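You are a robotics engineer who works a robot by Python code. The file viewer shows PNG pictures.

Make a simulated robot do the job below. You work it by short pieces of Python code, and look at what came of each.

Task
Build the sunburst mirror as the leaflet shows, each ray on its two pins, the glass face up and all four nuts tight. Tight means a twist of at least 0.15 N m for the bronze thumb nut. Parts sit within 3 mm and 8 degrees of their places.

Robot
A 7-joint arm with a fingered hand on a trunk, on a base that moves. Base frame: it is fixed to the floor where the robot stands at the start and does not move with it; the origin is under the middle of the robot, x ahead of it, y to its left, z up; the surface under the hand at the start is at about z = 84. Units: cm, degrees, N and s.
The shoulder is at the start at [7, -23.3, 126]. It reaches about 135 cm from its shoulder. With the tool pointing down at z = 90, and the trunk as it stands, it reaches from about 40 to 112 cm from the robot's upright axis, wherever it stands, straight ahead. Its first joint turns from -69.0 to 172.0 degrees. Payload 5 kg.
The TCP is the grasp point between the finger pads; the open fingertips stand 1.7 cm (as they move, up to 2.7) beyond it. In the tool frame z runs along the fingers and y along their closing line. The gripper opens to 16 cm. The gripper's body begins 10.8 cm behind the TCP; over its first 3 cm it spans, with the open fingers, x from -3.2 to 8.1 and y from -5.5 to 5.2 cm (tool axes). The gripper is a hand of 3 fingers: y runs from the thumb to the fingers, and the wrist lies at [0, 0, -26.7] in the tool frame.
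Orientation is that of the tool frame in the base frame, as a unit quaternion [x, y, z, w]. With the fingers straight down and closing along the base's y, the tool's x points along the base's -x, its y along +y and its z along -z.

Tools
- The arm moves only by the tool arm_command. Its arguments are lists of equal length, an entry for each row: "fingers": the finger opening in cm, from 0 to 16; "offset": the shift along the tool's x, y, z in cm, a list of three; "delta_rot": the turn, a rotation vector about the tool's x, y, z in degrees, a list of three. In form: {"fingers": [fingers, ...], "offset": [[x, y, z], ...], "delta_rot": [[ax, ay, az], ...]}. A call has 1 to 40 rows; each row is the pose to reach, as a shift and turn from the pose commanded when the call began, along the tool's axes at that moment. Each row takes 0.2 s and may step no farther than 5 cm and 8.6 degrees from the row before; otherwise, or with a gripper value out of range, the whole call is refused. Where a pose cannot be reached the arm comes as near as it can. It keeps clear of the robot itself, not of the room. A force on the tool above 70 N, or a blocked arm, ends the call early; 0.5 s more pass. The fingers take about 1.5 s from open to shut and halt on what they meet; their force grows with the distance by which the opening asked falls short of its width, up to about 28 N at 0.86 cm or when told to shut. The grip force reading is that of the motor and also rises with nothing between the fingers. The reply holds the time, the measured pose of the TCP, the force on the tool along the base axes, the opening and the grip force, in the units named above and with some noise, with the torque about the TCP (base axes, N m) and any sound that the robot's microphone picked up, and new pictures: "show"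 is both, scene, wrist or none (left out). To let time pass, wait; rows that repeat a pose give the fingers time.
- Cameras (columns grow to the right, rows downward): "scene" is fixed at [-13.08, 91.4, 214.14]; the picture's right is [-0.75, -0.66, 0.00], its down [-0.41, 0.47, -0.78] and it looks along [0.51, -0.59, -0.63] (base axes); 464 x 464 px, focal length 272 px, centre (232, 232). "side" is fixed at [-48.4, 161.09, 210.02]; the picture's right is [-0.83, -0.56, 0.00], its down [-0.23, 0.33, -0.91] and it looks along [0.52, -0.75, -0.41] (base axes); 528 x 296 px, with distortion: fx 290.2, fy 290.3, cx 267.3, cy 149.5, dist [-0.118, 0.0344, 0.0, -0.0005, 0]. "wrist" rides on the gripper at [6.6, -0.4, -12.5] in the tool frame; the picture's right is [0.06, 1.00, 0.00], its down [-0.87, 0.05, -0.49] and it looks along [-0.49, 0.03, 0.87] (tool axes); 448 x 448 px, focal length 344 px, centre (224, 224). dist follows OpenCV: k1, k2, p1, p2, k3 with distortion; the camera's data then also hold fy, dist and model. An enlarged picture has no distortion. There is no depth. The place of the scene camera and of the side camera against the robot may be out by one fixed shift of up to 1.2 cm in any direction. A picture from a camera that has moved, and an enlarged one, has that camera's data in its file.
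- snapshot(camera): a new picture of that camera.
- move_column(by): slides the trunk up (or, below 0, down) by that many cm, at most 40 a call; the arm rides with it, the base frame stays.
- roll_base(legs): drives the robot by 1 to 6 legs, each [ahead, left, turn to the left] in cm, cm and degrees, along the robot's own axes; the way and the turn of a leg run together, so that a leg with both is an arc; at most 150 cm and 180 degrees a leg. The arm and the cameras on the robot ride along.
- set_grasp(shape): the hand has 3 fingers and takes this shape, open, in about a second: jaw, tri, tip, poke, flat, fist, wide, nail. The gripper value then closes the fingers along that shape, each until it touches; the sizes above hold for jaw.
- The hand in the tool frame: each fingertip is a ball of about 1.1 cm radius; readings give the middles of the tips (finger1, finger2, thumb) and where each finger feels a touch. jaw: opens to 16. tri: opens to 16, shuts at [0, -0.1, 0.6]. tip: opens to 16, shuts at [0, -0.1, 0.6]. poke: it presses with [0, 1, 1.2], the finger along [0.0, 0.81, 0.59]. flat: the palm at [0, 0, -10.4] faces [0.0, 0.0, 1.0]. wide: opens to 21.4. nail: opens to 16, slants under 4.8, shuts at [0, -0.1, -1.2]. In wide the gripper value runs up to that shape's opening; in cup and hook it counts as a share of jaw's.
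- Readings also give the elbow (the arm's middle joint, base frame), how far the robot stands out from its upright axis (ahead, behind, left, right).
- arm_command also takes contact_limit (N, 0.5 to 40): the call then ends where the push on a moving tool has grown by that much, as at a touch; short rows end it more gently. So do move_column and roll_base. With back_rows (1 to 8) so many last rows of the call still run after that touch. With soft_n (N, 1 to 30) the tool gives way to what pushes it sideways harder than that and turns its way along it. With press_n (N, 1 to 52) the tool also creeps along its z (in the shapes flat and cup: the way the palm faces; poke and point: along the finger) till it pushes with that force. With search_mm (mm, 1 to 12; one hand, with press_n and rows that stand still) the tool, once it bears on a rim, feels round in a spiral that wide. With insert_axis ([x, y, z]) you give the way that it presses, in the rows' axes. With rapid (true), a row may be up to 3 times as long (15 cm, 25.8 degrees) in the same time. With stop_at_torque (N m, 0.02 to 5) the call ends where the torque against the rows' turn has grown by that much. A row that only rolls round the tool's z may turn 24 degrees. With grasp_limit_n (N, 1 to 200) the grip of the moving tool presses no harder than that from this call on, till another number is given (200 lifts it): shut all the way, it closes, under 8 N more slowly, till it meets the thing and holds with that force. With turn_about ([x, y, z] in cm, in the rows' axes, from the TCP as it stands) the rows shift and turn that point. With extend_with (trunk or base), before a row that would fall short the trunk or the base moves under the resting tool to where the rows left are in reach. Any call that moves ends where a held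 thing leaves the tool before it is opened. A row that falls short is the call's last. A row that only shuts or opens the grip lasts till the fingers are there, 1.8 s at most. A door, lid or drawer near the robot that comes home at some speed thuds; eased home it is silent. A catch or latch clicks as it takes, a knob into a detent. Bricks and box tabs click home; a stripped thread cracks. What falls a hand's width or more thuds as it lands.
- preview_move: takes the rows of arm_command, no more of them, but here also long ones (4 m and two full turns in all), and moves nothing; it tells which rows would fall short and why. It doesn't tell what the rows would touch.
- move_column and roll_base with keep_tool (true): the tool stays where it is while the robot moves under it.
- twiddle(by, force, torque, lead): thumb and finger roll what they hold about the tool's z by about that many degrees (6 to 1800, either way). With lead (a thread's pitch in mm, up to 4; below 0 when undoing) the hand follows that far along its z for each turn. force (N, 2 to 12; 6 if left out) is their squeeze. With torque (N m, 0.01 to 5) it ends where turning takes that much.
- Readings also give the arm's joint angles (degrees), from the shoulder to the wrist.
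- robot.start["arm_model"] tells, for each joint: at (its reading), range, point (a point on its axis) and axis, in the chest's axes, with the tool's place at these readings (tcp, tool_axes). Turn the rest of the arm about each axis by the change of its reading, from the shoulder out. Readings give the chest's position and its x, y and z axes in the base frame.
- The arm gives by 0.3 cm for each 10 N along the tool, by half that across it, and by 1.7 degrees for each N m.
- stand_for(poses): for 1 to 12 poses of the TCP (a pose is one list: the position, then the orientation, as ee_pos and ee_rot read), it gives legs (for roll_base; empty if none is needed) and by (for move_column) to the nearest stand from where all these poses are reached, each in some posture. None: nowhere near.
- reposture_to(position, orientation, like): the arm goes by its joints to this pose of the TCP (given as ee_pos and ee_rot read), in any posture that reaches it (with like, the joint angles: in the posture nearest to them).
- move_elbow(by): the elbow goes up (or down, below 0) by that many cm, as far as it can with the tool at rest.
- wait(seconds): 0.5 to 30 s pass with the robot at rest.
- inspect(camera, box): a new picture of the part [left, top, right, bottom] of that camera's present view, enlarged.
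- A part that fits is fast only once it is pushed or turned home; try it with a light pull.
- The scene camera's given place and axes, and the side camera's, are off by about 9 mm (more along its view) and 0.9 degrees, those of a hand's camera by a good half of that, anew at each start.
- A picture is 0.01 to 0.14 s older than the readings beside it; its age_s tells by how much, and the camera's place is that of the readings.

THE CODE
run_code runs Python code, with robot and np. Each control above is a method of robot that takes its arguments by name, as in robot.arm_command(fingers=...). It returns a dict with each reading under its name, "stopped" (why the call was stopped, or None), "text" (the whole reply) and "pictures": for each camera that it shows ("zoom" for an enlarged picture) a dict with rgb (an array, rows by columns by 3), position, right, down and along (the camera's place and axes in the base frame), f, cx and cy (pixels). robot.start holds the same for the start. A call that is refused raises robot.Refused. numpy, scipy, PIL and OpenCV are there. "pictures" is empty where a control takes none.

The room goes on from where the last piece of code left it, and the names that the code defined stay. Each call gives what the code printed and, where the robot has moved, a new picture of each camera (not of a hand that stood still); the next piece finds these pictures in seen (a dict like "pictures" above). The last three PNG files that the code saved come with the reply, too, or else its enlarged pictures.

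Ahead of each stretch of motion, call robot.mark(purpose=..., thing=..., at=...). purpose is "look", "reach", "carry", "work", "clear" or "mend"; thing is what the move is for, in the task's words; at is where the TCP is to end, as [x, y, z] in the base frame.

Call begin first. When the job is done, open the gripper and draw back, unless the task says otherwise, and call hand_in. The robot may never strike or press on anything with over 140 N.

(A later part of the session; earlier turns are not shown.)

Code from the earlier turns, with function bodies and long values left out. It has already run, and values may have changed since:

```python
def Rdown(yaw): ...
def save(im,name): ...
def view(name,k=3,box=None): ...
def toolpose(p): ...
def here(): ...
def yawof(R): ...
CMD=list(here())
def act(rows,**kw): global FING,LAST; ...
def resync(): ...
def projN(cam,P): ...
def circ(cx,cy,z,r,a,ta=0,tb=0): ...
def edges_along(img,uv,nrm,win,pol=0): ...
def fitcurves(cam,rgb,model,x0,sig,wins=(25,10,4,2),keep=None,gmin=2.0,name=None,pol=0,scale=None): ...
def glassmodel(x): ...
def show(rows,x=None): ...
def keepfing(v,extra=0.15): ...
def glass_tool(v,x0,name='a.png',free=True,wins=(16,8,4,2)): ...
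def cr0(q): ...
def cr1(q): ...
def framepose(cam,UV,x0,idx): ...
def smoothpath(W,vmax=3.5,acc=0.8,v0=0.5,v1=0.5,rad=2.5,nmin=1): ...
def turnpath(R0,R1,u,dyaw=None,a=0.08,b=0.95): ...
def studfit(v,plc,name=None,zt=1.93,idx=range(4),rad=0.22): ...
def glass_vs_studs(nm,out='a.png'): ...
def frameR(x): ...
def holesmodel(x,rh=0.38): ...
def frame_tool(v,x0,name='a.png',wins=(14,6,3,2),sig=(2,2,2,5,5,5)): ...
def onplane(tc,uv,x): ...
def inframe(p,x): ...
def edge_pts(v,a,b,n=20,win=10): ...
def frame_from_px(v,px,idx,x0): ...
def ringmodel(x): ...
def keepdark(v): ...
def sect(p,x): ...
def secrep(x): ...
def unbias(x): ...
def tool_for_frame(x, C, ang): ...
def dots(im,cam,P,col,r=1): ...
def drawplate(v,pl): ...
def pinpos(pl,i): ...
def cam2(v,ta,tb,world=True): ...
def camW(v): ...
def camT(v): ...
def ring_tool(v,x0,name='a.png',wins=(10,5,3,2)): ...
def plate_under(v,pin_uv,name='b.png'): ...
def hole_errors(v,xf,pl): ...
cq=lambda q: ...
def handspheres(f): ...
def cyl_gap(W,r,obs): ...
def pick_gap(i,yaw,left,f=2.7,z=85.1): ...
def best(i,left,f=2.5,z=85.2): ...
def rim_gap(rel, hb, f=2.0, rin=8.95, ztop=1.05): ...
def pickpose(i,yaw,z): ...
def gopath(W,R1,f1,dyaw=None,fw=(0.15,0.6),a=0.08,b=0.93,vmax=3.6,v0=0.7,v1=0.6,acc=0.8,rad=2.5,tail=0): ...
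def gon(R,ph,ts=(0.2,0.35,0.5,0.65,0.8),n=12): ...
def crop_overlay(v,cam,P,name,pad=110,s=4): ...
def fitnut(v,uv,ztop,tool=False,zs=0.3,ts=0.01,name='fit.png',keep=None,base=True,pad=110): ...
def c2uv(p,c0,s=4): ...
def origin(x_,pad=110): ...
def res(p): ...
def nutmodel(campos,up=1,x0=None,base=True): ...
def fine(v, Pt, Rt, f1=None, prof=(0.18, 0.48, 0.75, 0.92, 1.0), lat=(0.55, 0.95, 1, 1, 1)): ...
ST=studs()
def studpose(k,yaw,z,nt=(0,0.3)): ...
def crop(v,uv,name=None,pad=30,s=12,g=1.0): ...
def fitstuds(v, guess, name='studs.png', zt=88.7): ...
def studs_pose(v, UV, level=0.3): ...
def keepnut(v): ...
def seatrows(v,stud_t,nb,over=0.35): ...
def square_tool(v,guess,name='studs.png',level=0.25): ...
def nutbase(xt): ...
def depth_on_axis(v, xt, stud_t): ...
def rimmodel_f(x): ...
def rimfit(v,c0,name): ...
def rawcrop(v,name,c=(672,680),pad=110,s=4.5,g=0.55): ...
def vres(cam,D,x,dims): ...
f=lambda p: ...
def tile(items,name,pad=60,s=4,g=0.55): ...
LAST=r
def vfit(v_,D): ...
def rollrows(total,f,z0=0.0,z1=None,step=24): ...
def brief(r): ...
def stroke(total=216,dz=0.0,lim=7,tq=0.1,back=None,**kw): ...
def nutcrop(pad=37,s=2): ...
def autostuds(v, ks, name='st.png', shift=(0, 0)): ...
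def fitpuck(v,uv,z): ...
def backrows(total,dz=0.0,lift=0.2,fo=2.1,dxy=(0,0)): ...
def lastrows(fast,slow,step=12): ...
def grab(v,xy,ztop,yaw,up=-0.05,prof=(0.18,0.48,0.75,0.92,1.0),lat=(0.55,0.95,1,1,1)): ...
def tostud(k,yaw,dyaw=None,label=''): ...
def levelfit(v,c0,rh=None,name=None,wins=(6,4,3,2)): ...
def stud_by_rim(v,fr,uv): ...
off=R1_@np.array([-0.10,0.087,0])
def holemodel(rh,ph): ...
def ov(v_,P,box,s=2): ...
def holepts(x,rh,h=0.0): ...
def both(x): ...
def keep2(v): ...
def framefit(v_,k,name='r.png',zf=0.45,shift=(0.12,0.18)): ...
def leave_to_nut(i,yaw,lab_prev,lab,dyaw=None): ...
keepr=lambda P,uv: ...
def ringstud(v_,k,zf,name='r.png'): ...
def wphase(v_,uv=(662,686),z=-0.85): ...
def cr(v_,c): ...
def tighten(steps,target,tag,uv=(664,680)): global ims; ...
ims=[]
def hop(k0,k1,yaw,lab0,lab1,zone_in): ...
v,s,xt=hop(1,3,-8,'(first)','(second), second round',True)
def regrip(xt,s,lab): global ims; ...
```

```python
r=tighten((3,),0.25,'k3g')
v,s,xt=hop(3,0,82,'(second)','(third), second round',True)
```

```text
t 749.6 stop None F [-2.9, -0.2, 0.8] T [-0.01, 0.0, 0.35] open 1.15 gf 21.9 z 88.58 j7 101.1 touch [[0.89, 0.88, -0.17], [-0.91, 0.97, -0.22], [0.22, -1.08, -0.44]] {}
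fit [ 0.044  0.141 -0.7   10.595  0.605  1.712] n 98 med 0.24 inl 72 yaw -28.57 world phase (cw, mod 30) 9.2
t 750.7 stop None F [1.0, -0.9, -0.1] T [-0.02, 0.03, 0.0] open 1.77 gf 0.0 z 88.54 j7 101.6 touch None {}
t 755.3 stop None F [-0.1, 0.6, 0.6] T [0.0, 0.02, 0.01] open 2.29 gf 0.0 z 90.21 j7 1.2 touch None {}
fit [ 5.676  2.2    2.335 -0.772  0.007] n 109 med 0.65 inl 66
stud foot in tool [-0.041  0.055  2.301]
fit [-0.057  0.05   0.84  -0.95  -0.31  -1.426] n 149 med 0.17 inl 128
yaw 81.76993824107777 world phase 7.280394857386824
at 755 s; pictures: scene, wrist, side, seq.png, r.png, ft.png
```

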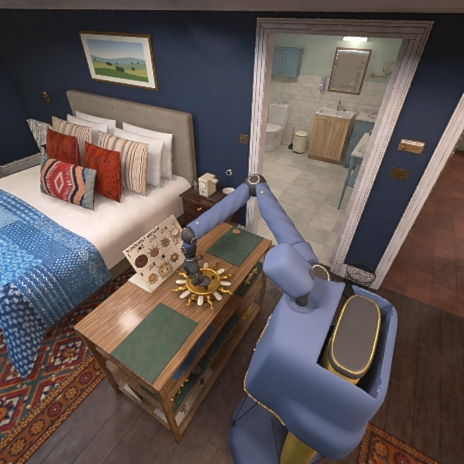

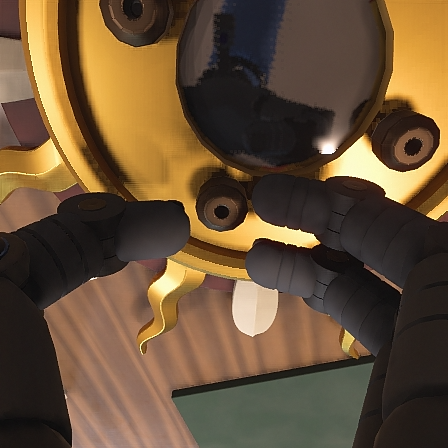

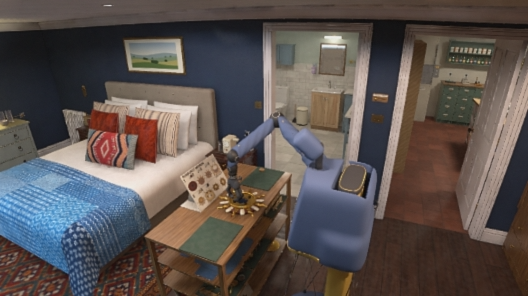

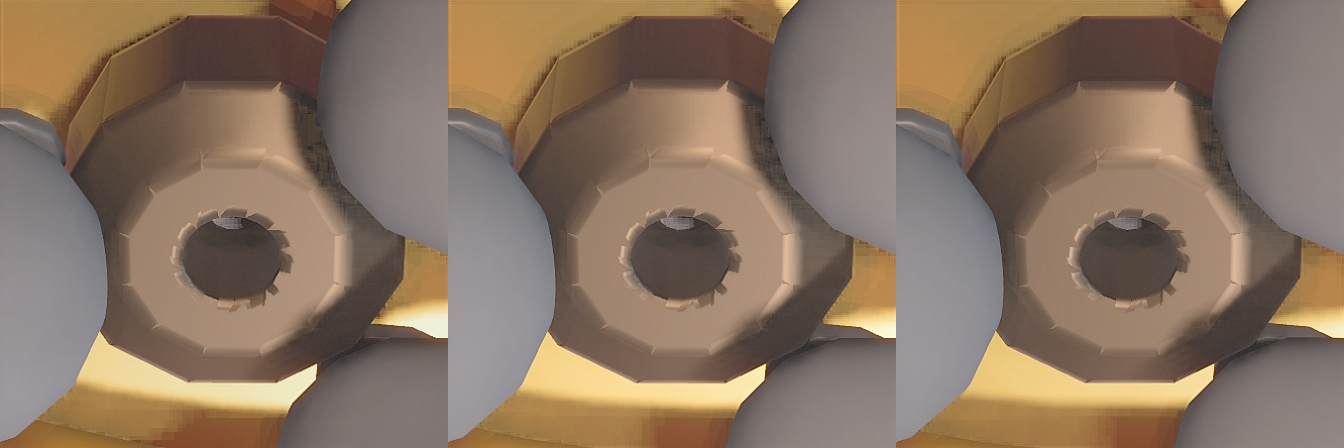

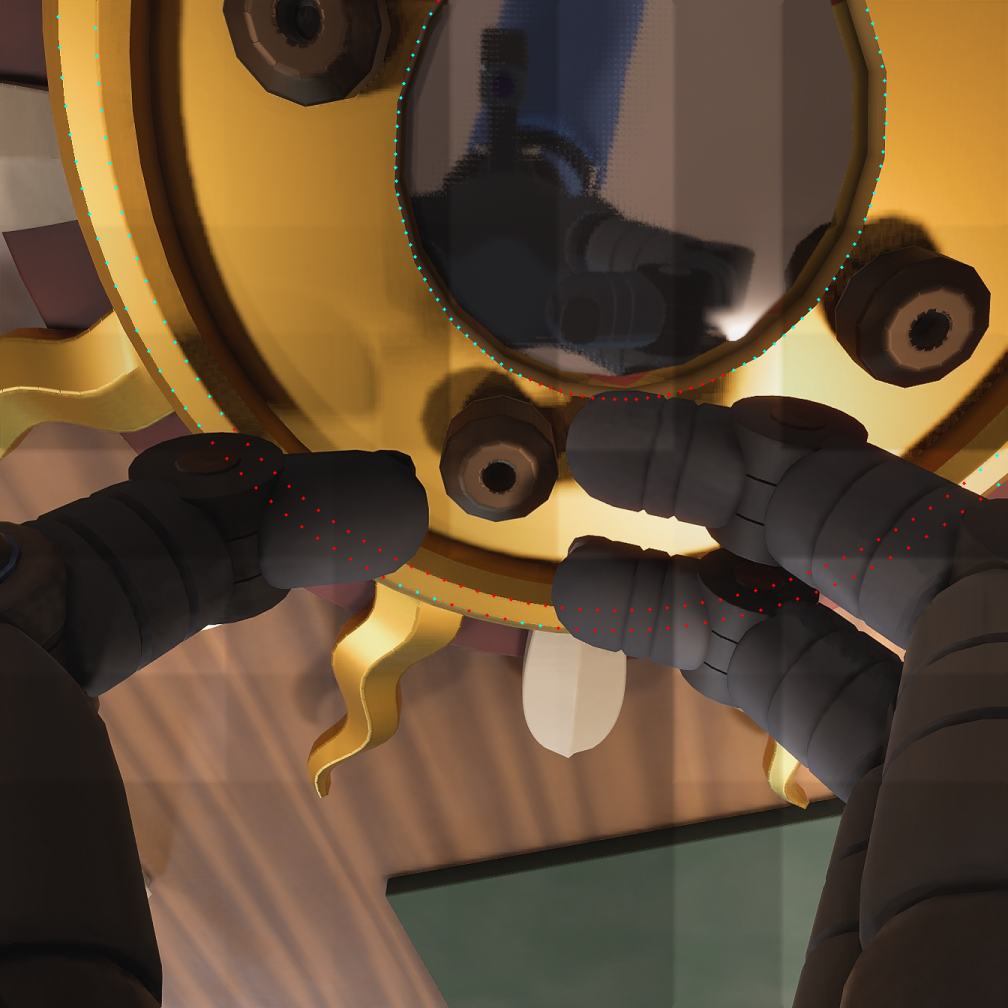

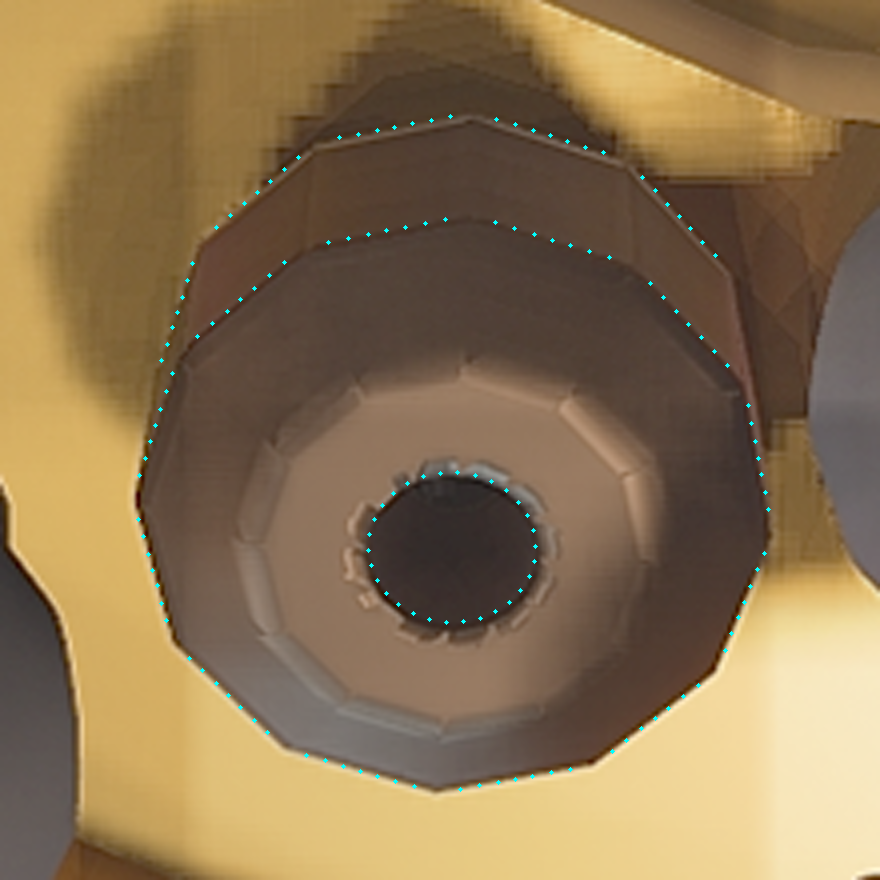

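```python
regrip(xt,s,'(third), second round')
r=tighten((4,5,5,4,4),0.265,'k0f')
```

```text
[-0.23 -0.02  1.67]
t 757.4 stop None F [-1.7, 1.2, 1.9] T [-0.04, 0.02, -0.03] open 1.17 gf 5.1 z 88.59 j7 1.2 touch [[0.89, 0.86, -0.2], [-0.93, 0.7, -0.24], [-0.1, -1.12, -0.6]] {}
t 758.3 stop None F [0.0, 2.1, 0.4] T [-0.04, -0.03, -0.06] open 1.07 gf 22.3 z 88.62 j7 1.3 touch [[0.88, 0.87, -0.21], [-0.91, 0.72, -0.16], [-0.16, -1.2, -0.46]] {}
[[1.44, 1.56, -1.07], [-1.52, 1.51, -1.17], [-0.02, -1.89, -1.29]]
fit [ 0.17   0.085 -0.788 -1.155 -0.929 -0.05 ] n 97 med 0.32 inl 76 yaw 81.63 world phase (cw, mod 30) 7.2
t 759.3 stop None F [-2.3, -0.8, 1.7] T [-0.04, 0.0, 0.13] open 1.0 gf 22.8 z 88.7 j7 4.5 touch [[0.9, 0.94, -0.14], [-0.93, 0.79, -0.17], [-0.24, -1.04, -0.27]] {}
fit [ 0.137  0.069 -0.745 -4.196 -0.76  -0.019] n 95 med 0.36 inl 73 yaw 78.19 world phase (cw, mod 30) 7.6
t 760.3 stop None F [-0.7, -2.6, 1.4] T [-0.01, -0.03, 0.17] open 0.94 gf 22.5 z 88.71 j7 9.3 touch [[0.92, 0.77, -0.05], [-0.87, 0.79, -0.07], [-0.21, -1.04, -0.27]] {}
fit [ 0.123  0.07  -0.736 -6.777 -0.04  -0.863] n 94 med 0.3 inl 70 yaw 73.45 world phase (cw, mod 30) 9.8
t 761.4 stop None F [-3.2, -4.2, -0.2] T [-0.03, -0.03, 0.23] open 0.94 gf 21.9 z 88.72 j7 14.3 touch [[0.85, 0.75, -0.05], [-0.91, 0.85, -0.08], [-0.14, -1.1, -0.42]] {}
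fit [ 0.111  0.072 -0.719 -7.351 -0.008 -0.984] n 93 med 0.33 inl 69 yaw 68.16 world phase (cw, mod 30) 14.5
t 762.1 stop None F [-3.8, -5.0, 2.0] T [0.0, 0.0, 0.27] open 0.93 gf 22.8 z 88.65 j7 17.7 touch [[0.94, 0.79, -0.1], [-0.91, 0.85, -0.1], [0.09, -1.08, -0.23]] {}
fit [ 0.107  0.069 -0.715 -8.14   0.011 -1.115] n 94 med 0.35 inl 73 yaw 64.90 world phase (cw, mod 30) 17.0
at 762 s; pictures: scene, wrist, side, ft.png, seq.png
```

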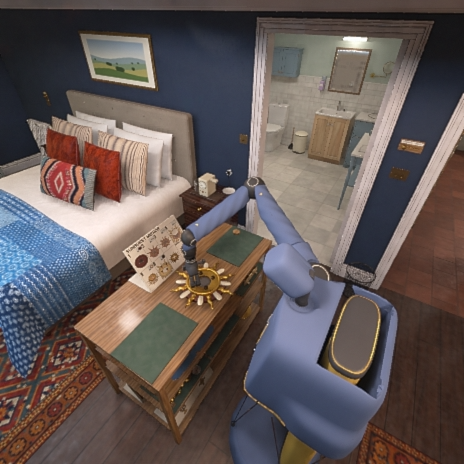

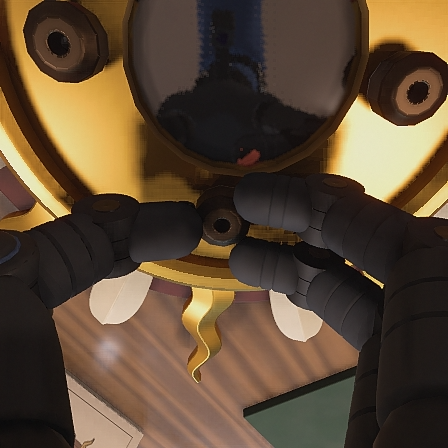

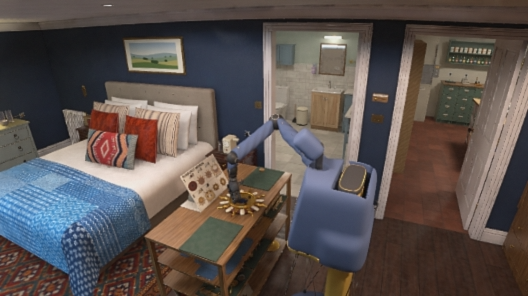

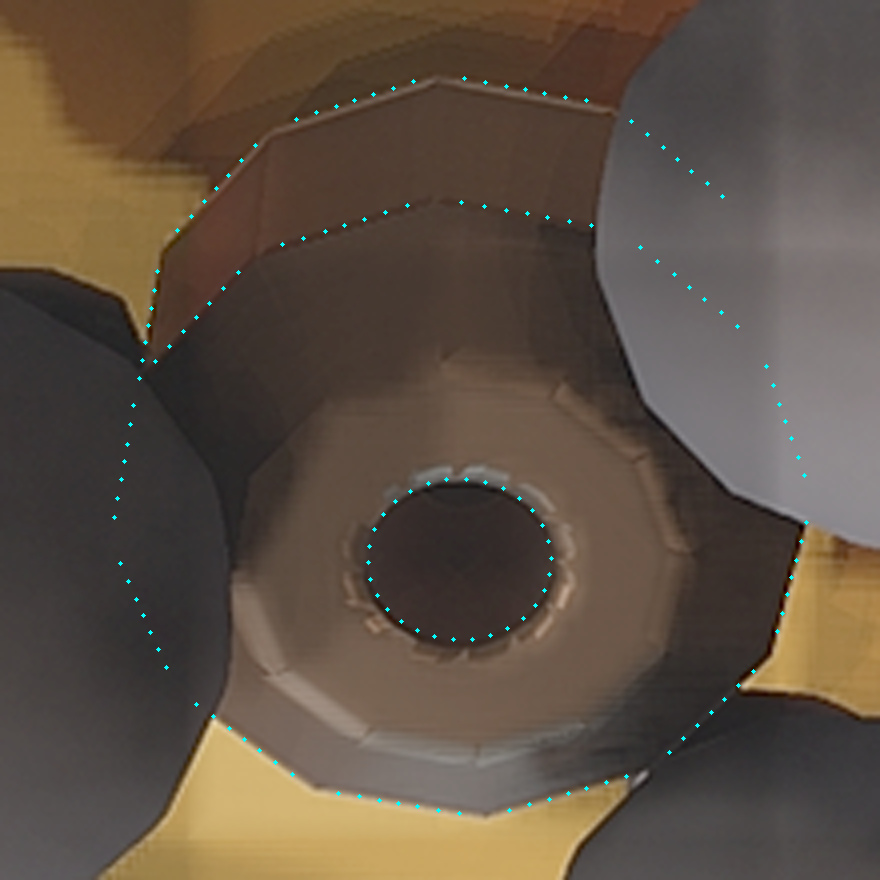

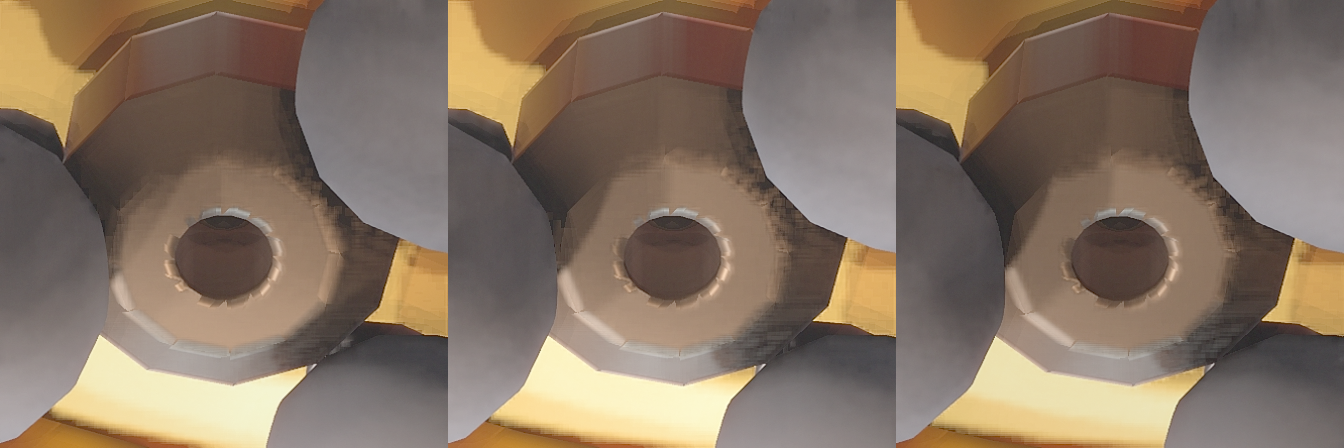

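```python
v,s,xt=hop(0,2,70,'(third)','(fourth), second round',False)
```

```text
t 764.1 stop None F [0.5, 0.2, 0.3] T [0.02, -0.01, 0.02] open 1.91 gf 0.0 z 88.66 j7 17.4 touch None {}
t 766.6 stop None F [0.4, -0.5, 0.9] T [0.01, 0.0, 0.01] open 2.29 gf 0.0 z 90.2 j7 10.7 touch None {}
fit [-5.505 -0.767  1.979  0.719  2.883] n 138 med 1.39 inl 55
stud foot in tool [ 0.355 -0.127  1.977]
fit [ 0.471 -0.057  0.532  2.79  -0.271 -0.904] n 143 med 0.66 inl 93
yaw 68.95672012126906 world phase 23.833157922490102
at 767 s; pictures: scene, wrist, side, r.png, ft.png
```

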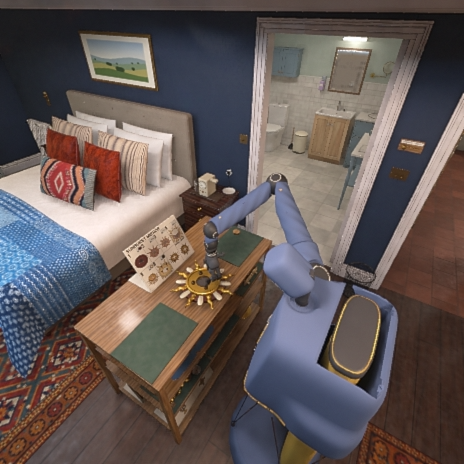

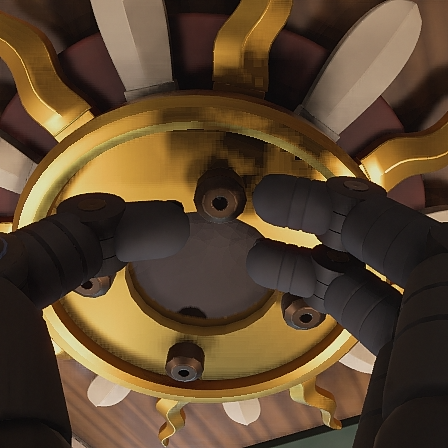

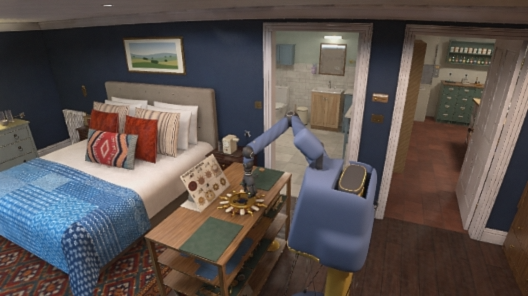

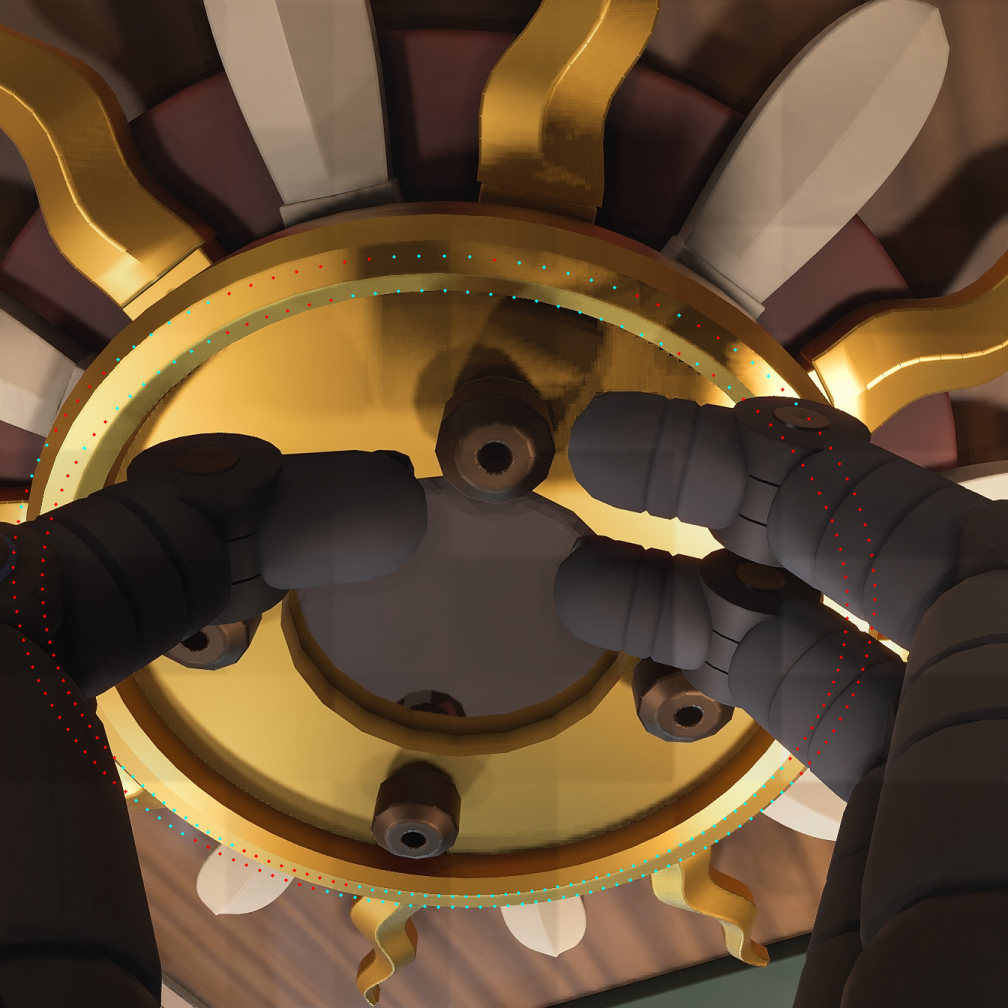

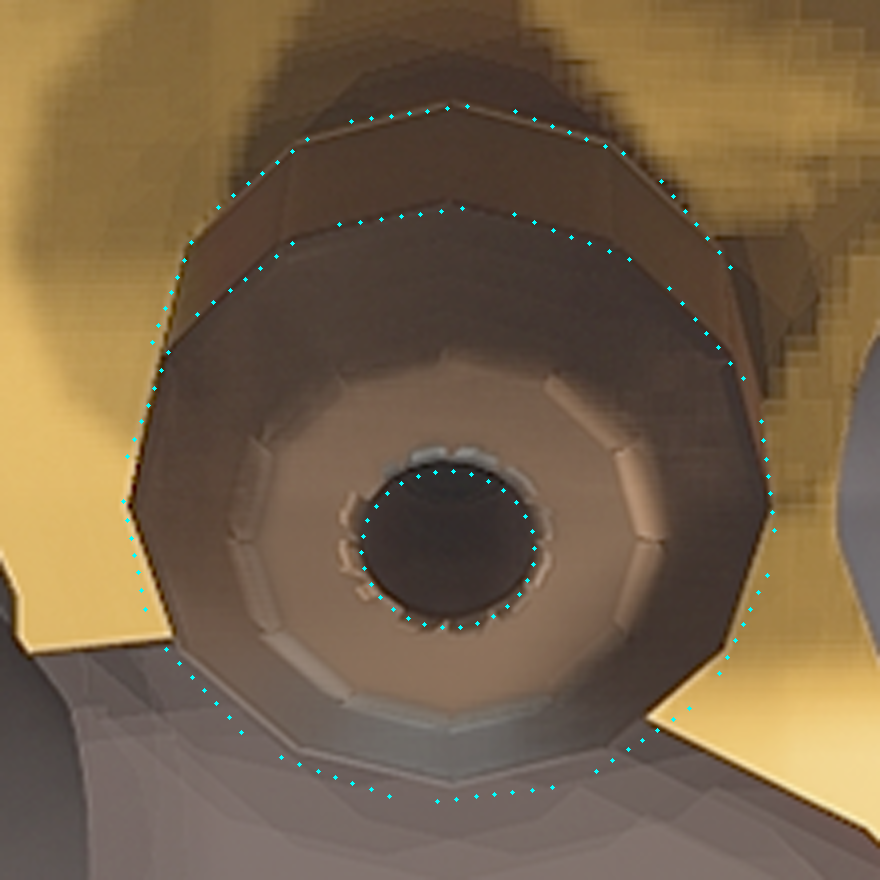

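```python
xt=fitnut(v,(494/0.75,456/0.75),0.85,tool=True,zs=0.2,ts=0.3,name='ft.png',keep=keepnut(v)); y=yawof(toolpose(v)[1]); print((xt[3]-y)%30)
P0,R0=toolpose(v); d=R0.T@(np.r_[[70.86,19.93]-ST[2],0]+off); kd=keepdark(v)
x=fitcurves(camT(v),v['rgb'],rimmodel_f,np.r_[xt[:3]+[0.14,0,1.42]+d,0,0],[1,1,1,1,1],wins=(8,5,3,2),keep=lambda P,uv: kd(P,uv)&(np.hypot(uv[:,0]-670,uv[:,1]-690)>130),gmin=1.0,name='r.png'); s=x[:3]-d; print(s.round(3))
```

```text
fit [ 0.346 -0.057  0.911 -4.802 -0.31  -1.051] n 149 med 0.35 inl 107
16.240993119594464
fit [-5.481 -0.64   2.448 -0.309  0.092] n 197 med 0.26 inl 179
[ 0.379 -0.     2.446]
at 767 s; pictures: ft.png, r.png
```

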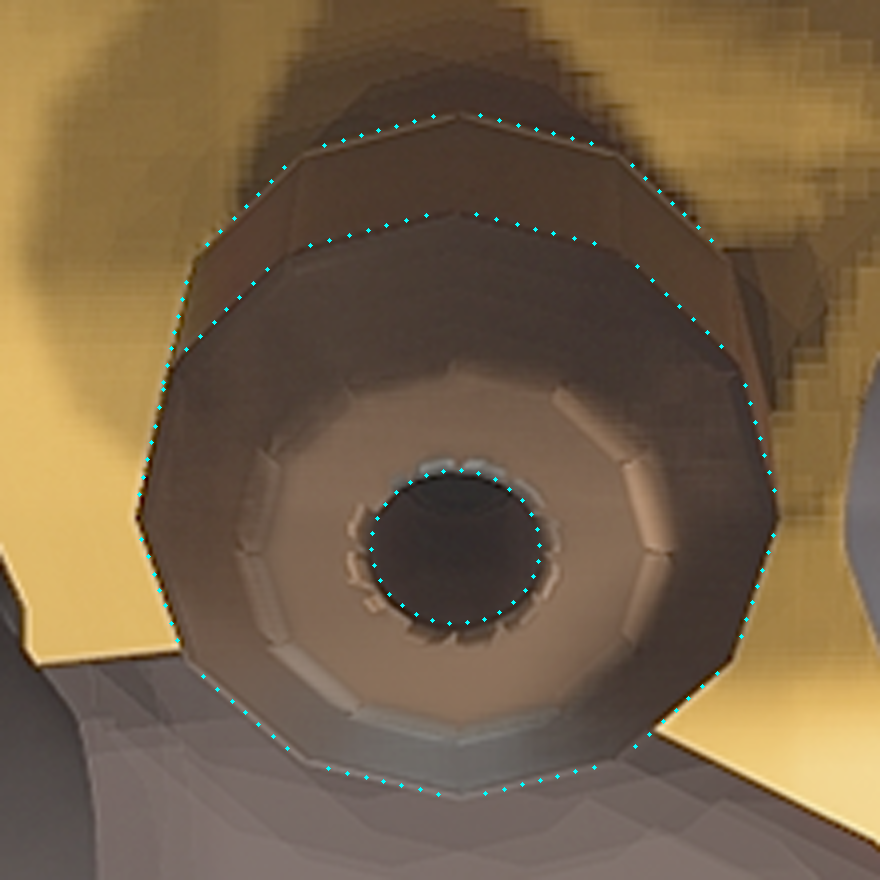

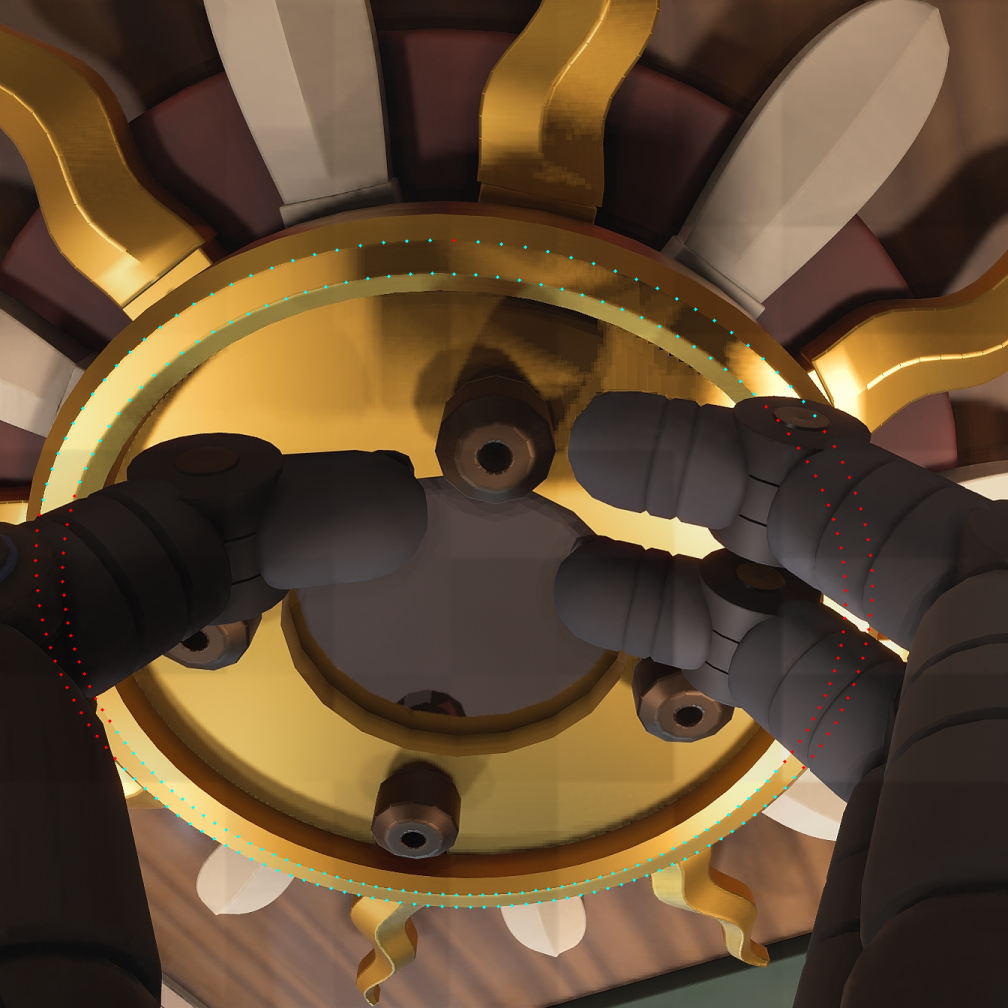

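```python
xt[0]-=0.03
regrip(xt,s,'(fourth), second round')
r=tighten((5,5,4,4,3),0.255,'k2f')
```

```text
[ 0.15 -0.13  1.78]
t 768.6 stop None F [-3.1, 1.9, 0.8] T [0.0, -0.02, -0.02] open 1.14 gf 6.6 z 88.55 j7 9.8 touch [[0.87, 1.04, -0.15], [-0.86, 0.55, -0.14], [-0.06, -1.08, -0.57]] {}
t 769.5 stop None F [-0.1, 1.7, 1.9] T [-0.03, 0.03, -0.03] open 0.94 gf 21.5 z 88.63 j7 9.9 touch [[0.86, 1.05, -0.1], [-0.83, 0.67, -0.05], [-0.19, -1.12, -0.38]] {}
[[1.58, 1.71, -1.08], [-1.5, 1.39, -1.04], [0.0, -1.93, -1.25]]
fit [ 0.199  0.113 -0.664 -4.453  0.057 -1.679] n 98 med 0.39 inl 68 yaw 68.89 world phase (cw, mod 30) 16.7
t 770.8 stop None F [-0.4, 1.2, 2.4] T [-0.03, 0.02, 0.15] open 0.93 gf 22.0 z 88.63 j7 14.1 touch [[0.92, 0.97, -0.07], [-0.87, 0.64, -0.06], [-0.11, -1.11, -0.35]] {}
fit [ 0.254  0.072 -0.818 -7.528 -1.278 -0.063] n 95 med 0.47 inl 70 yaw 64.58 world phase (cw, mod 30) 17.9
t 771.9 stop None F [-2.0, 0.2, 1.8] T [-0.05, -0.03, 0.27] open 0.91 gf 21.9 z 88.64 j7 18.9 touch [[0.98, 0.9, -0.12], [-0.9, 0.68, -0.11], [-0.04, -1.11, -0.39]] {}
fit [ 0.242  0.069 -0.806 -8.138 -1.321  0.099] n 94 med 0.38 inl 68 yaw 59.50 world phase (cw, mod 30) 22.4
at 772 s; pictures: scene, wrist, side, ft.png, seq.png
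```

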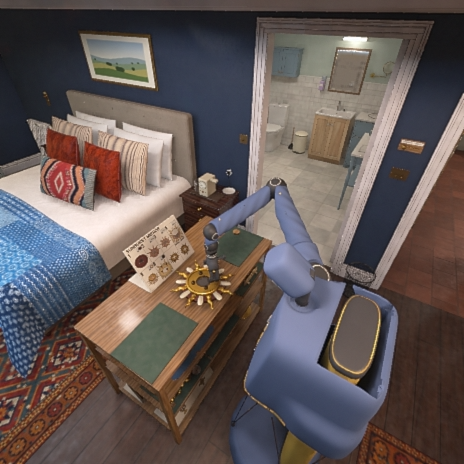

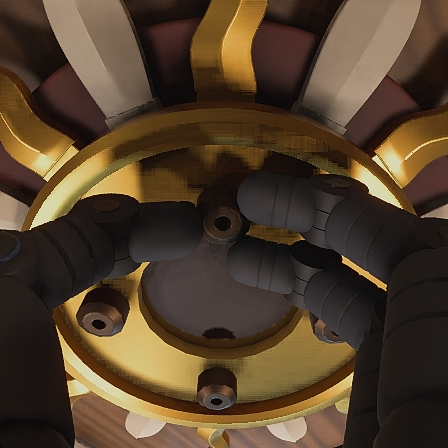

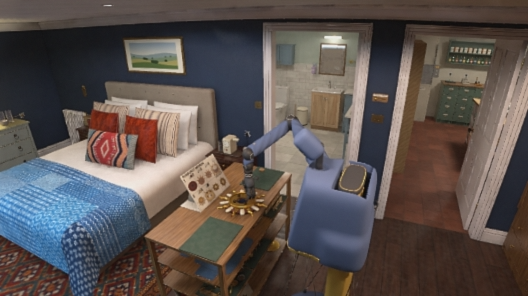

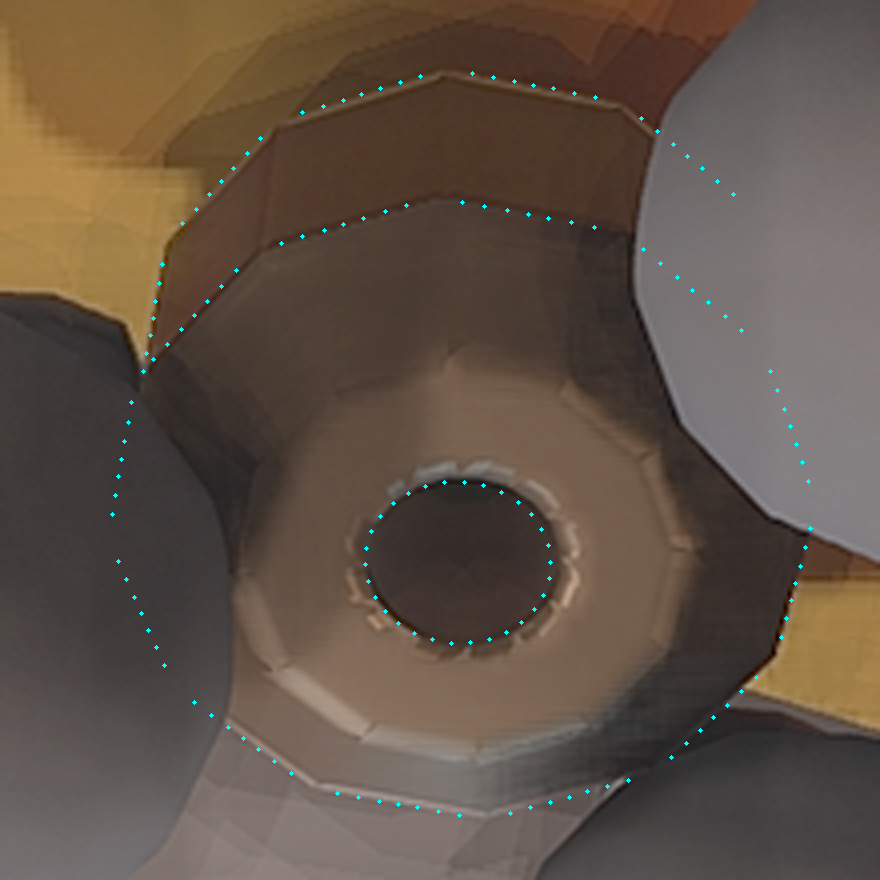

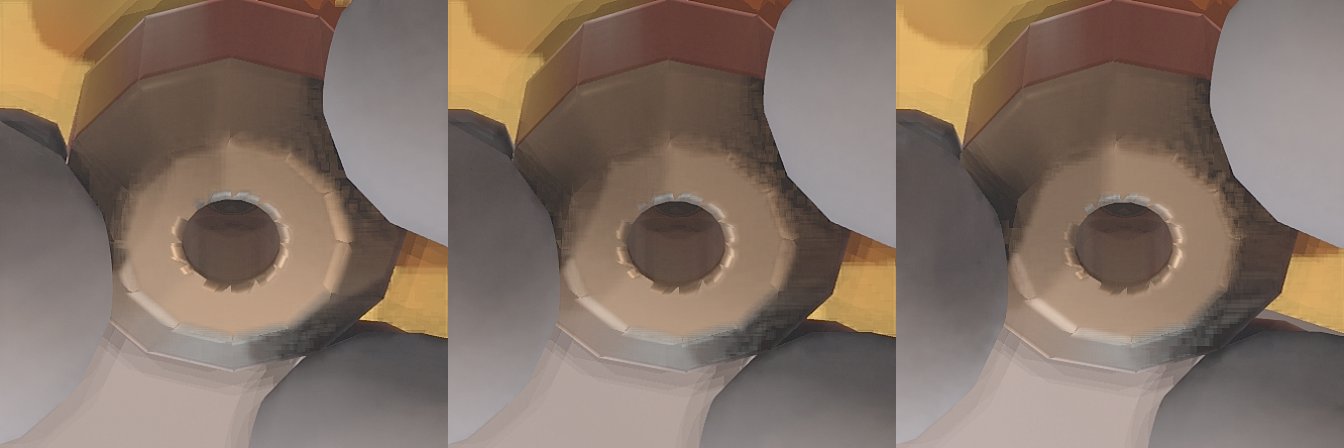

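```python
r=robot.wait(seconds=30); LAST=r; brief(r); print(r.get('mean force'))
wphase(view('k2w'),(668,672),-0.8)
ims=[nutcrop()]
r=tighten((2.5,),0.5,'k2g',uv=(668,672))
```

```text
t 801.9 stop None F [-2.5, 1.2, 1.7] T [0.02, -0.16, 0.05] open 0.95 gf 22.1 z 88.64 j7 19.4 touch [[0.93, 0.92, -0.04], [-0.97, 0.67, -0.08], [-0.02, -1.17, -0.36]] {}
[-2.49, -0.01, 1.62]
fit [ 0.167  0.083 -0.631 22.889 -0.614  0.142] n 90 med 0.41 inl 63 yaw 59.15 world phase (cw, mod 30) 23.7
t 802.6 stop None F [-2.4, 0.1, 2.0] T [0.02, -0.14, 0.23] open 0.95 gf 22.2 z 88.64 j7 21.7 touch [[0.9, 0.84, -0.1], [-0.89, 0.75, -0.11], [0.25, -1.15, -0.36]] {}
fit [ 0.17   0.078 -0.647 22.02  -0.455  0.029] n 90 med 0.41 inl 64 yaw 56.96 world phase (cw, mod 30) 25.1
at 803 s; pictures: scene, wrist, side, ft.png, seq.png
```

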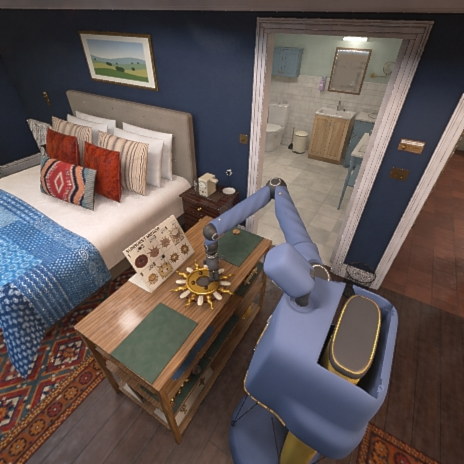

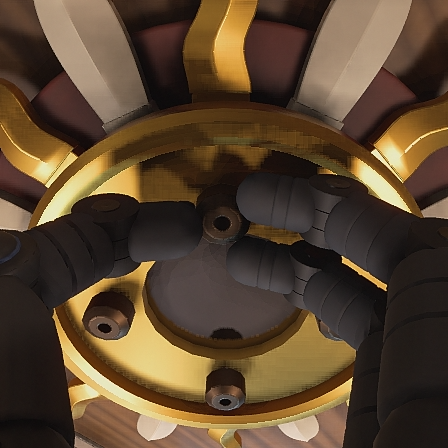

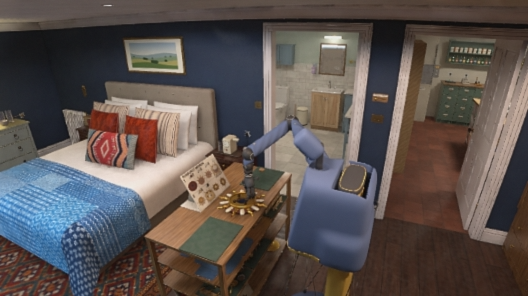

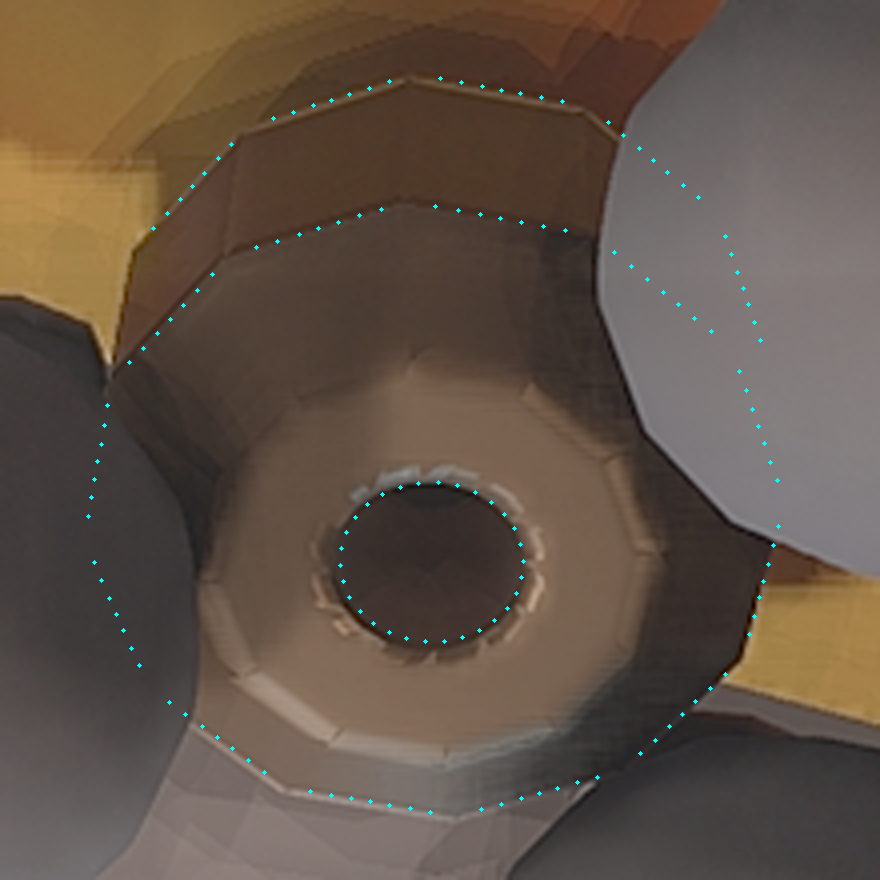

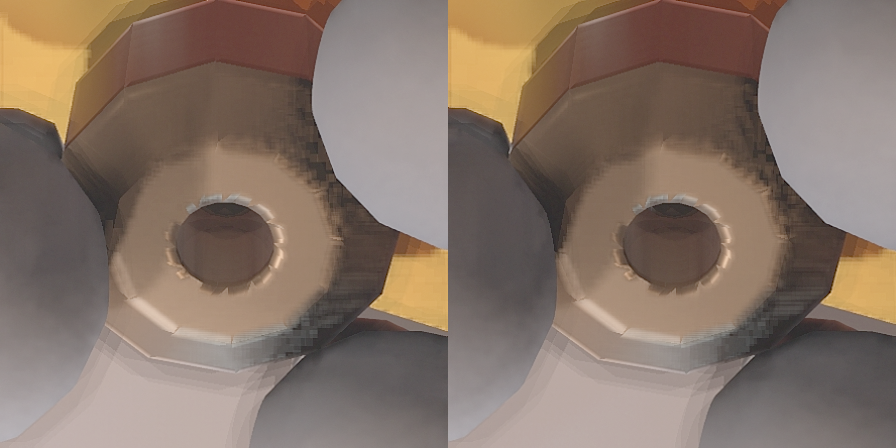

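```python
ims=[]
r=tighten((1.5,1.5,1.5),0.34,'k2h',uv=(668,672))
```

```text
t 803.0 stop None F [-2.5, -0.6, 1.8] T [-0.03, -0.12, 0.28] open 0.95 gf 22.2 z 88.64 j7 23.2 touch [[0.91, 0.88, -0.1], [-0.78, 0.65, -0.11], [0.2, -1.09, -0.43]] {}
fit [ 0.171  0.073 -0.653 -8.392  0.023  0.238] n 97 med 0.43 inl 64 yaw 55.62 world phase (cw, mod 30) 26.0
t 803.4 stop None F [-2.1, -0.6, 1.0] T [-0.03, -0.14, 0.3] open 0.95 gf 21.9 z 88.71 j7 24.4 touch [[0.9, 0.9, -0.12], [-0.88, 0.7, -0.12], [0.28, -1.06, -0.45]] {}
fit [ 0.159  0.081 -0.645 21.386 -0.18   0.46 ] n 90 med 0.46 inl 64 yaw 54.01 world phase (cw, mod 30) 27.4
t 804.0 stop None F [-3.4, -0.2, 0.6] T [0.01, -0.15, 0.28] open 0.95 gf 22.3 z 88.71 j7 26.2 touch [[0.89, 0.88, -0.12], [-0.92, 0.73, -0.11], [0.28, -1.13, -0.41]] {}
fit [ 0.154  0.078 -0.64  21.183 -0.402  0.281] n 90 med 0.38 inl 66 yaw 52.46 world phase (cw, mod 30) 28.7
at 804 s; pictures: scene, wrist, side, ft.png, seq.png
```

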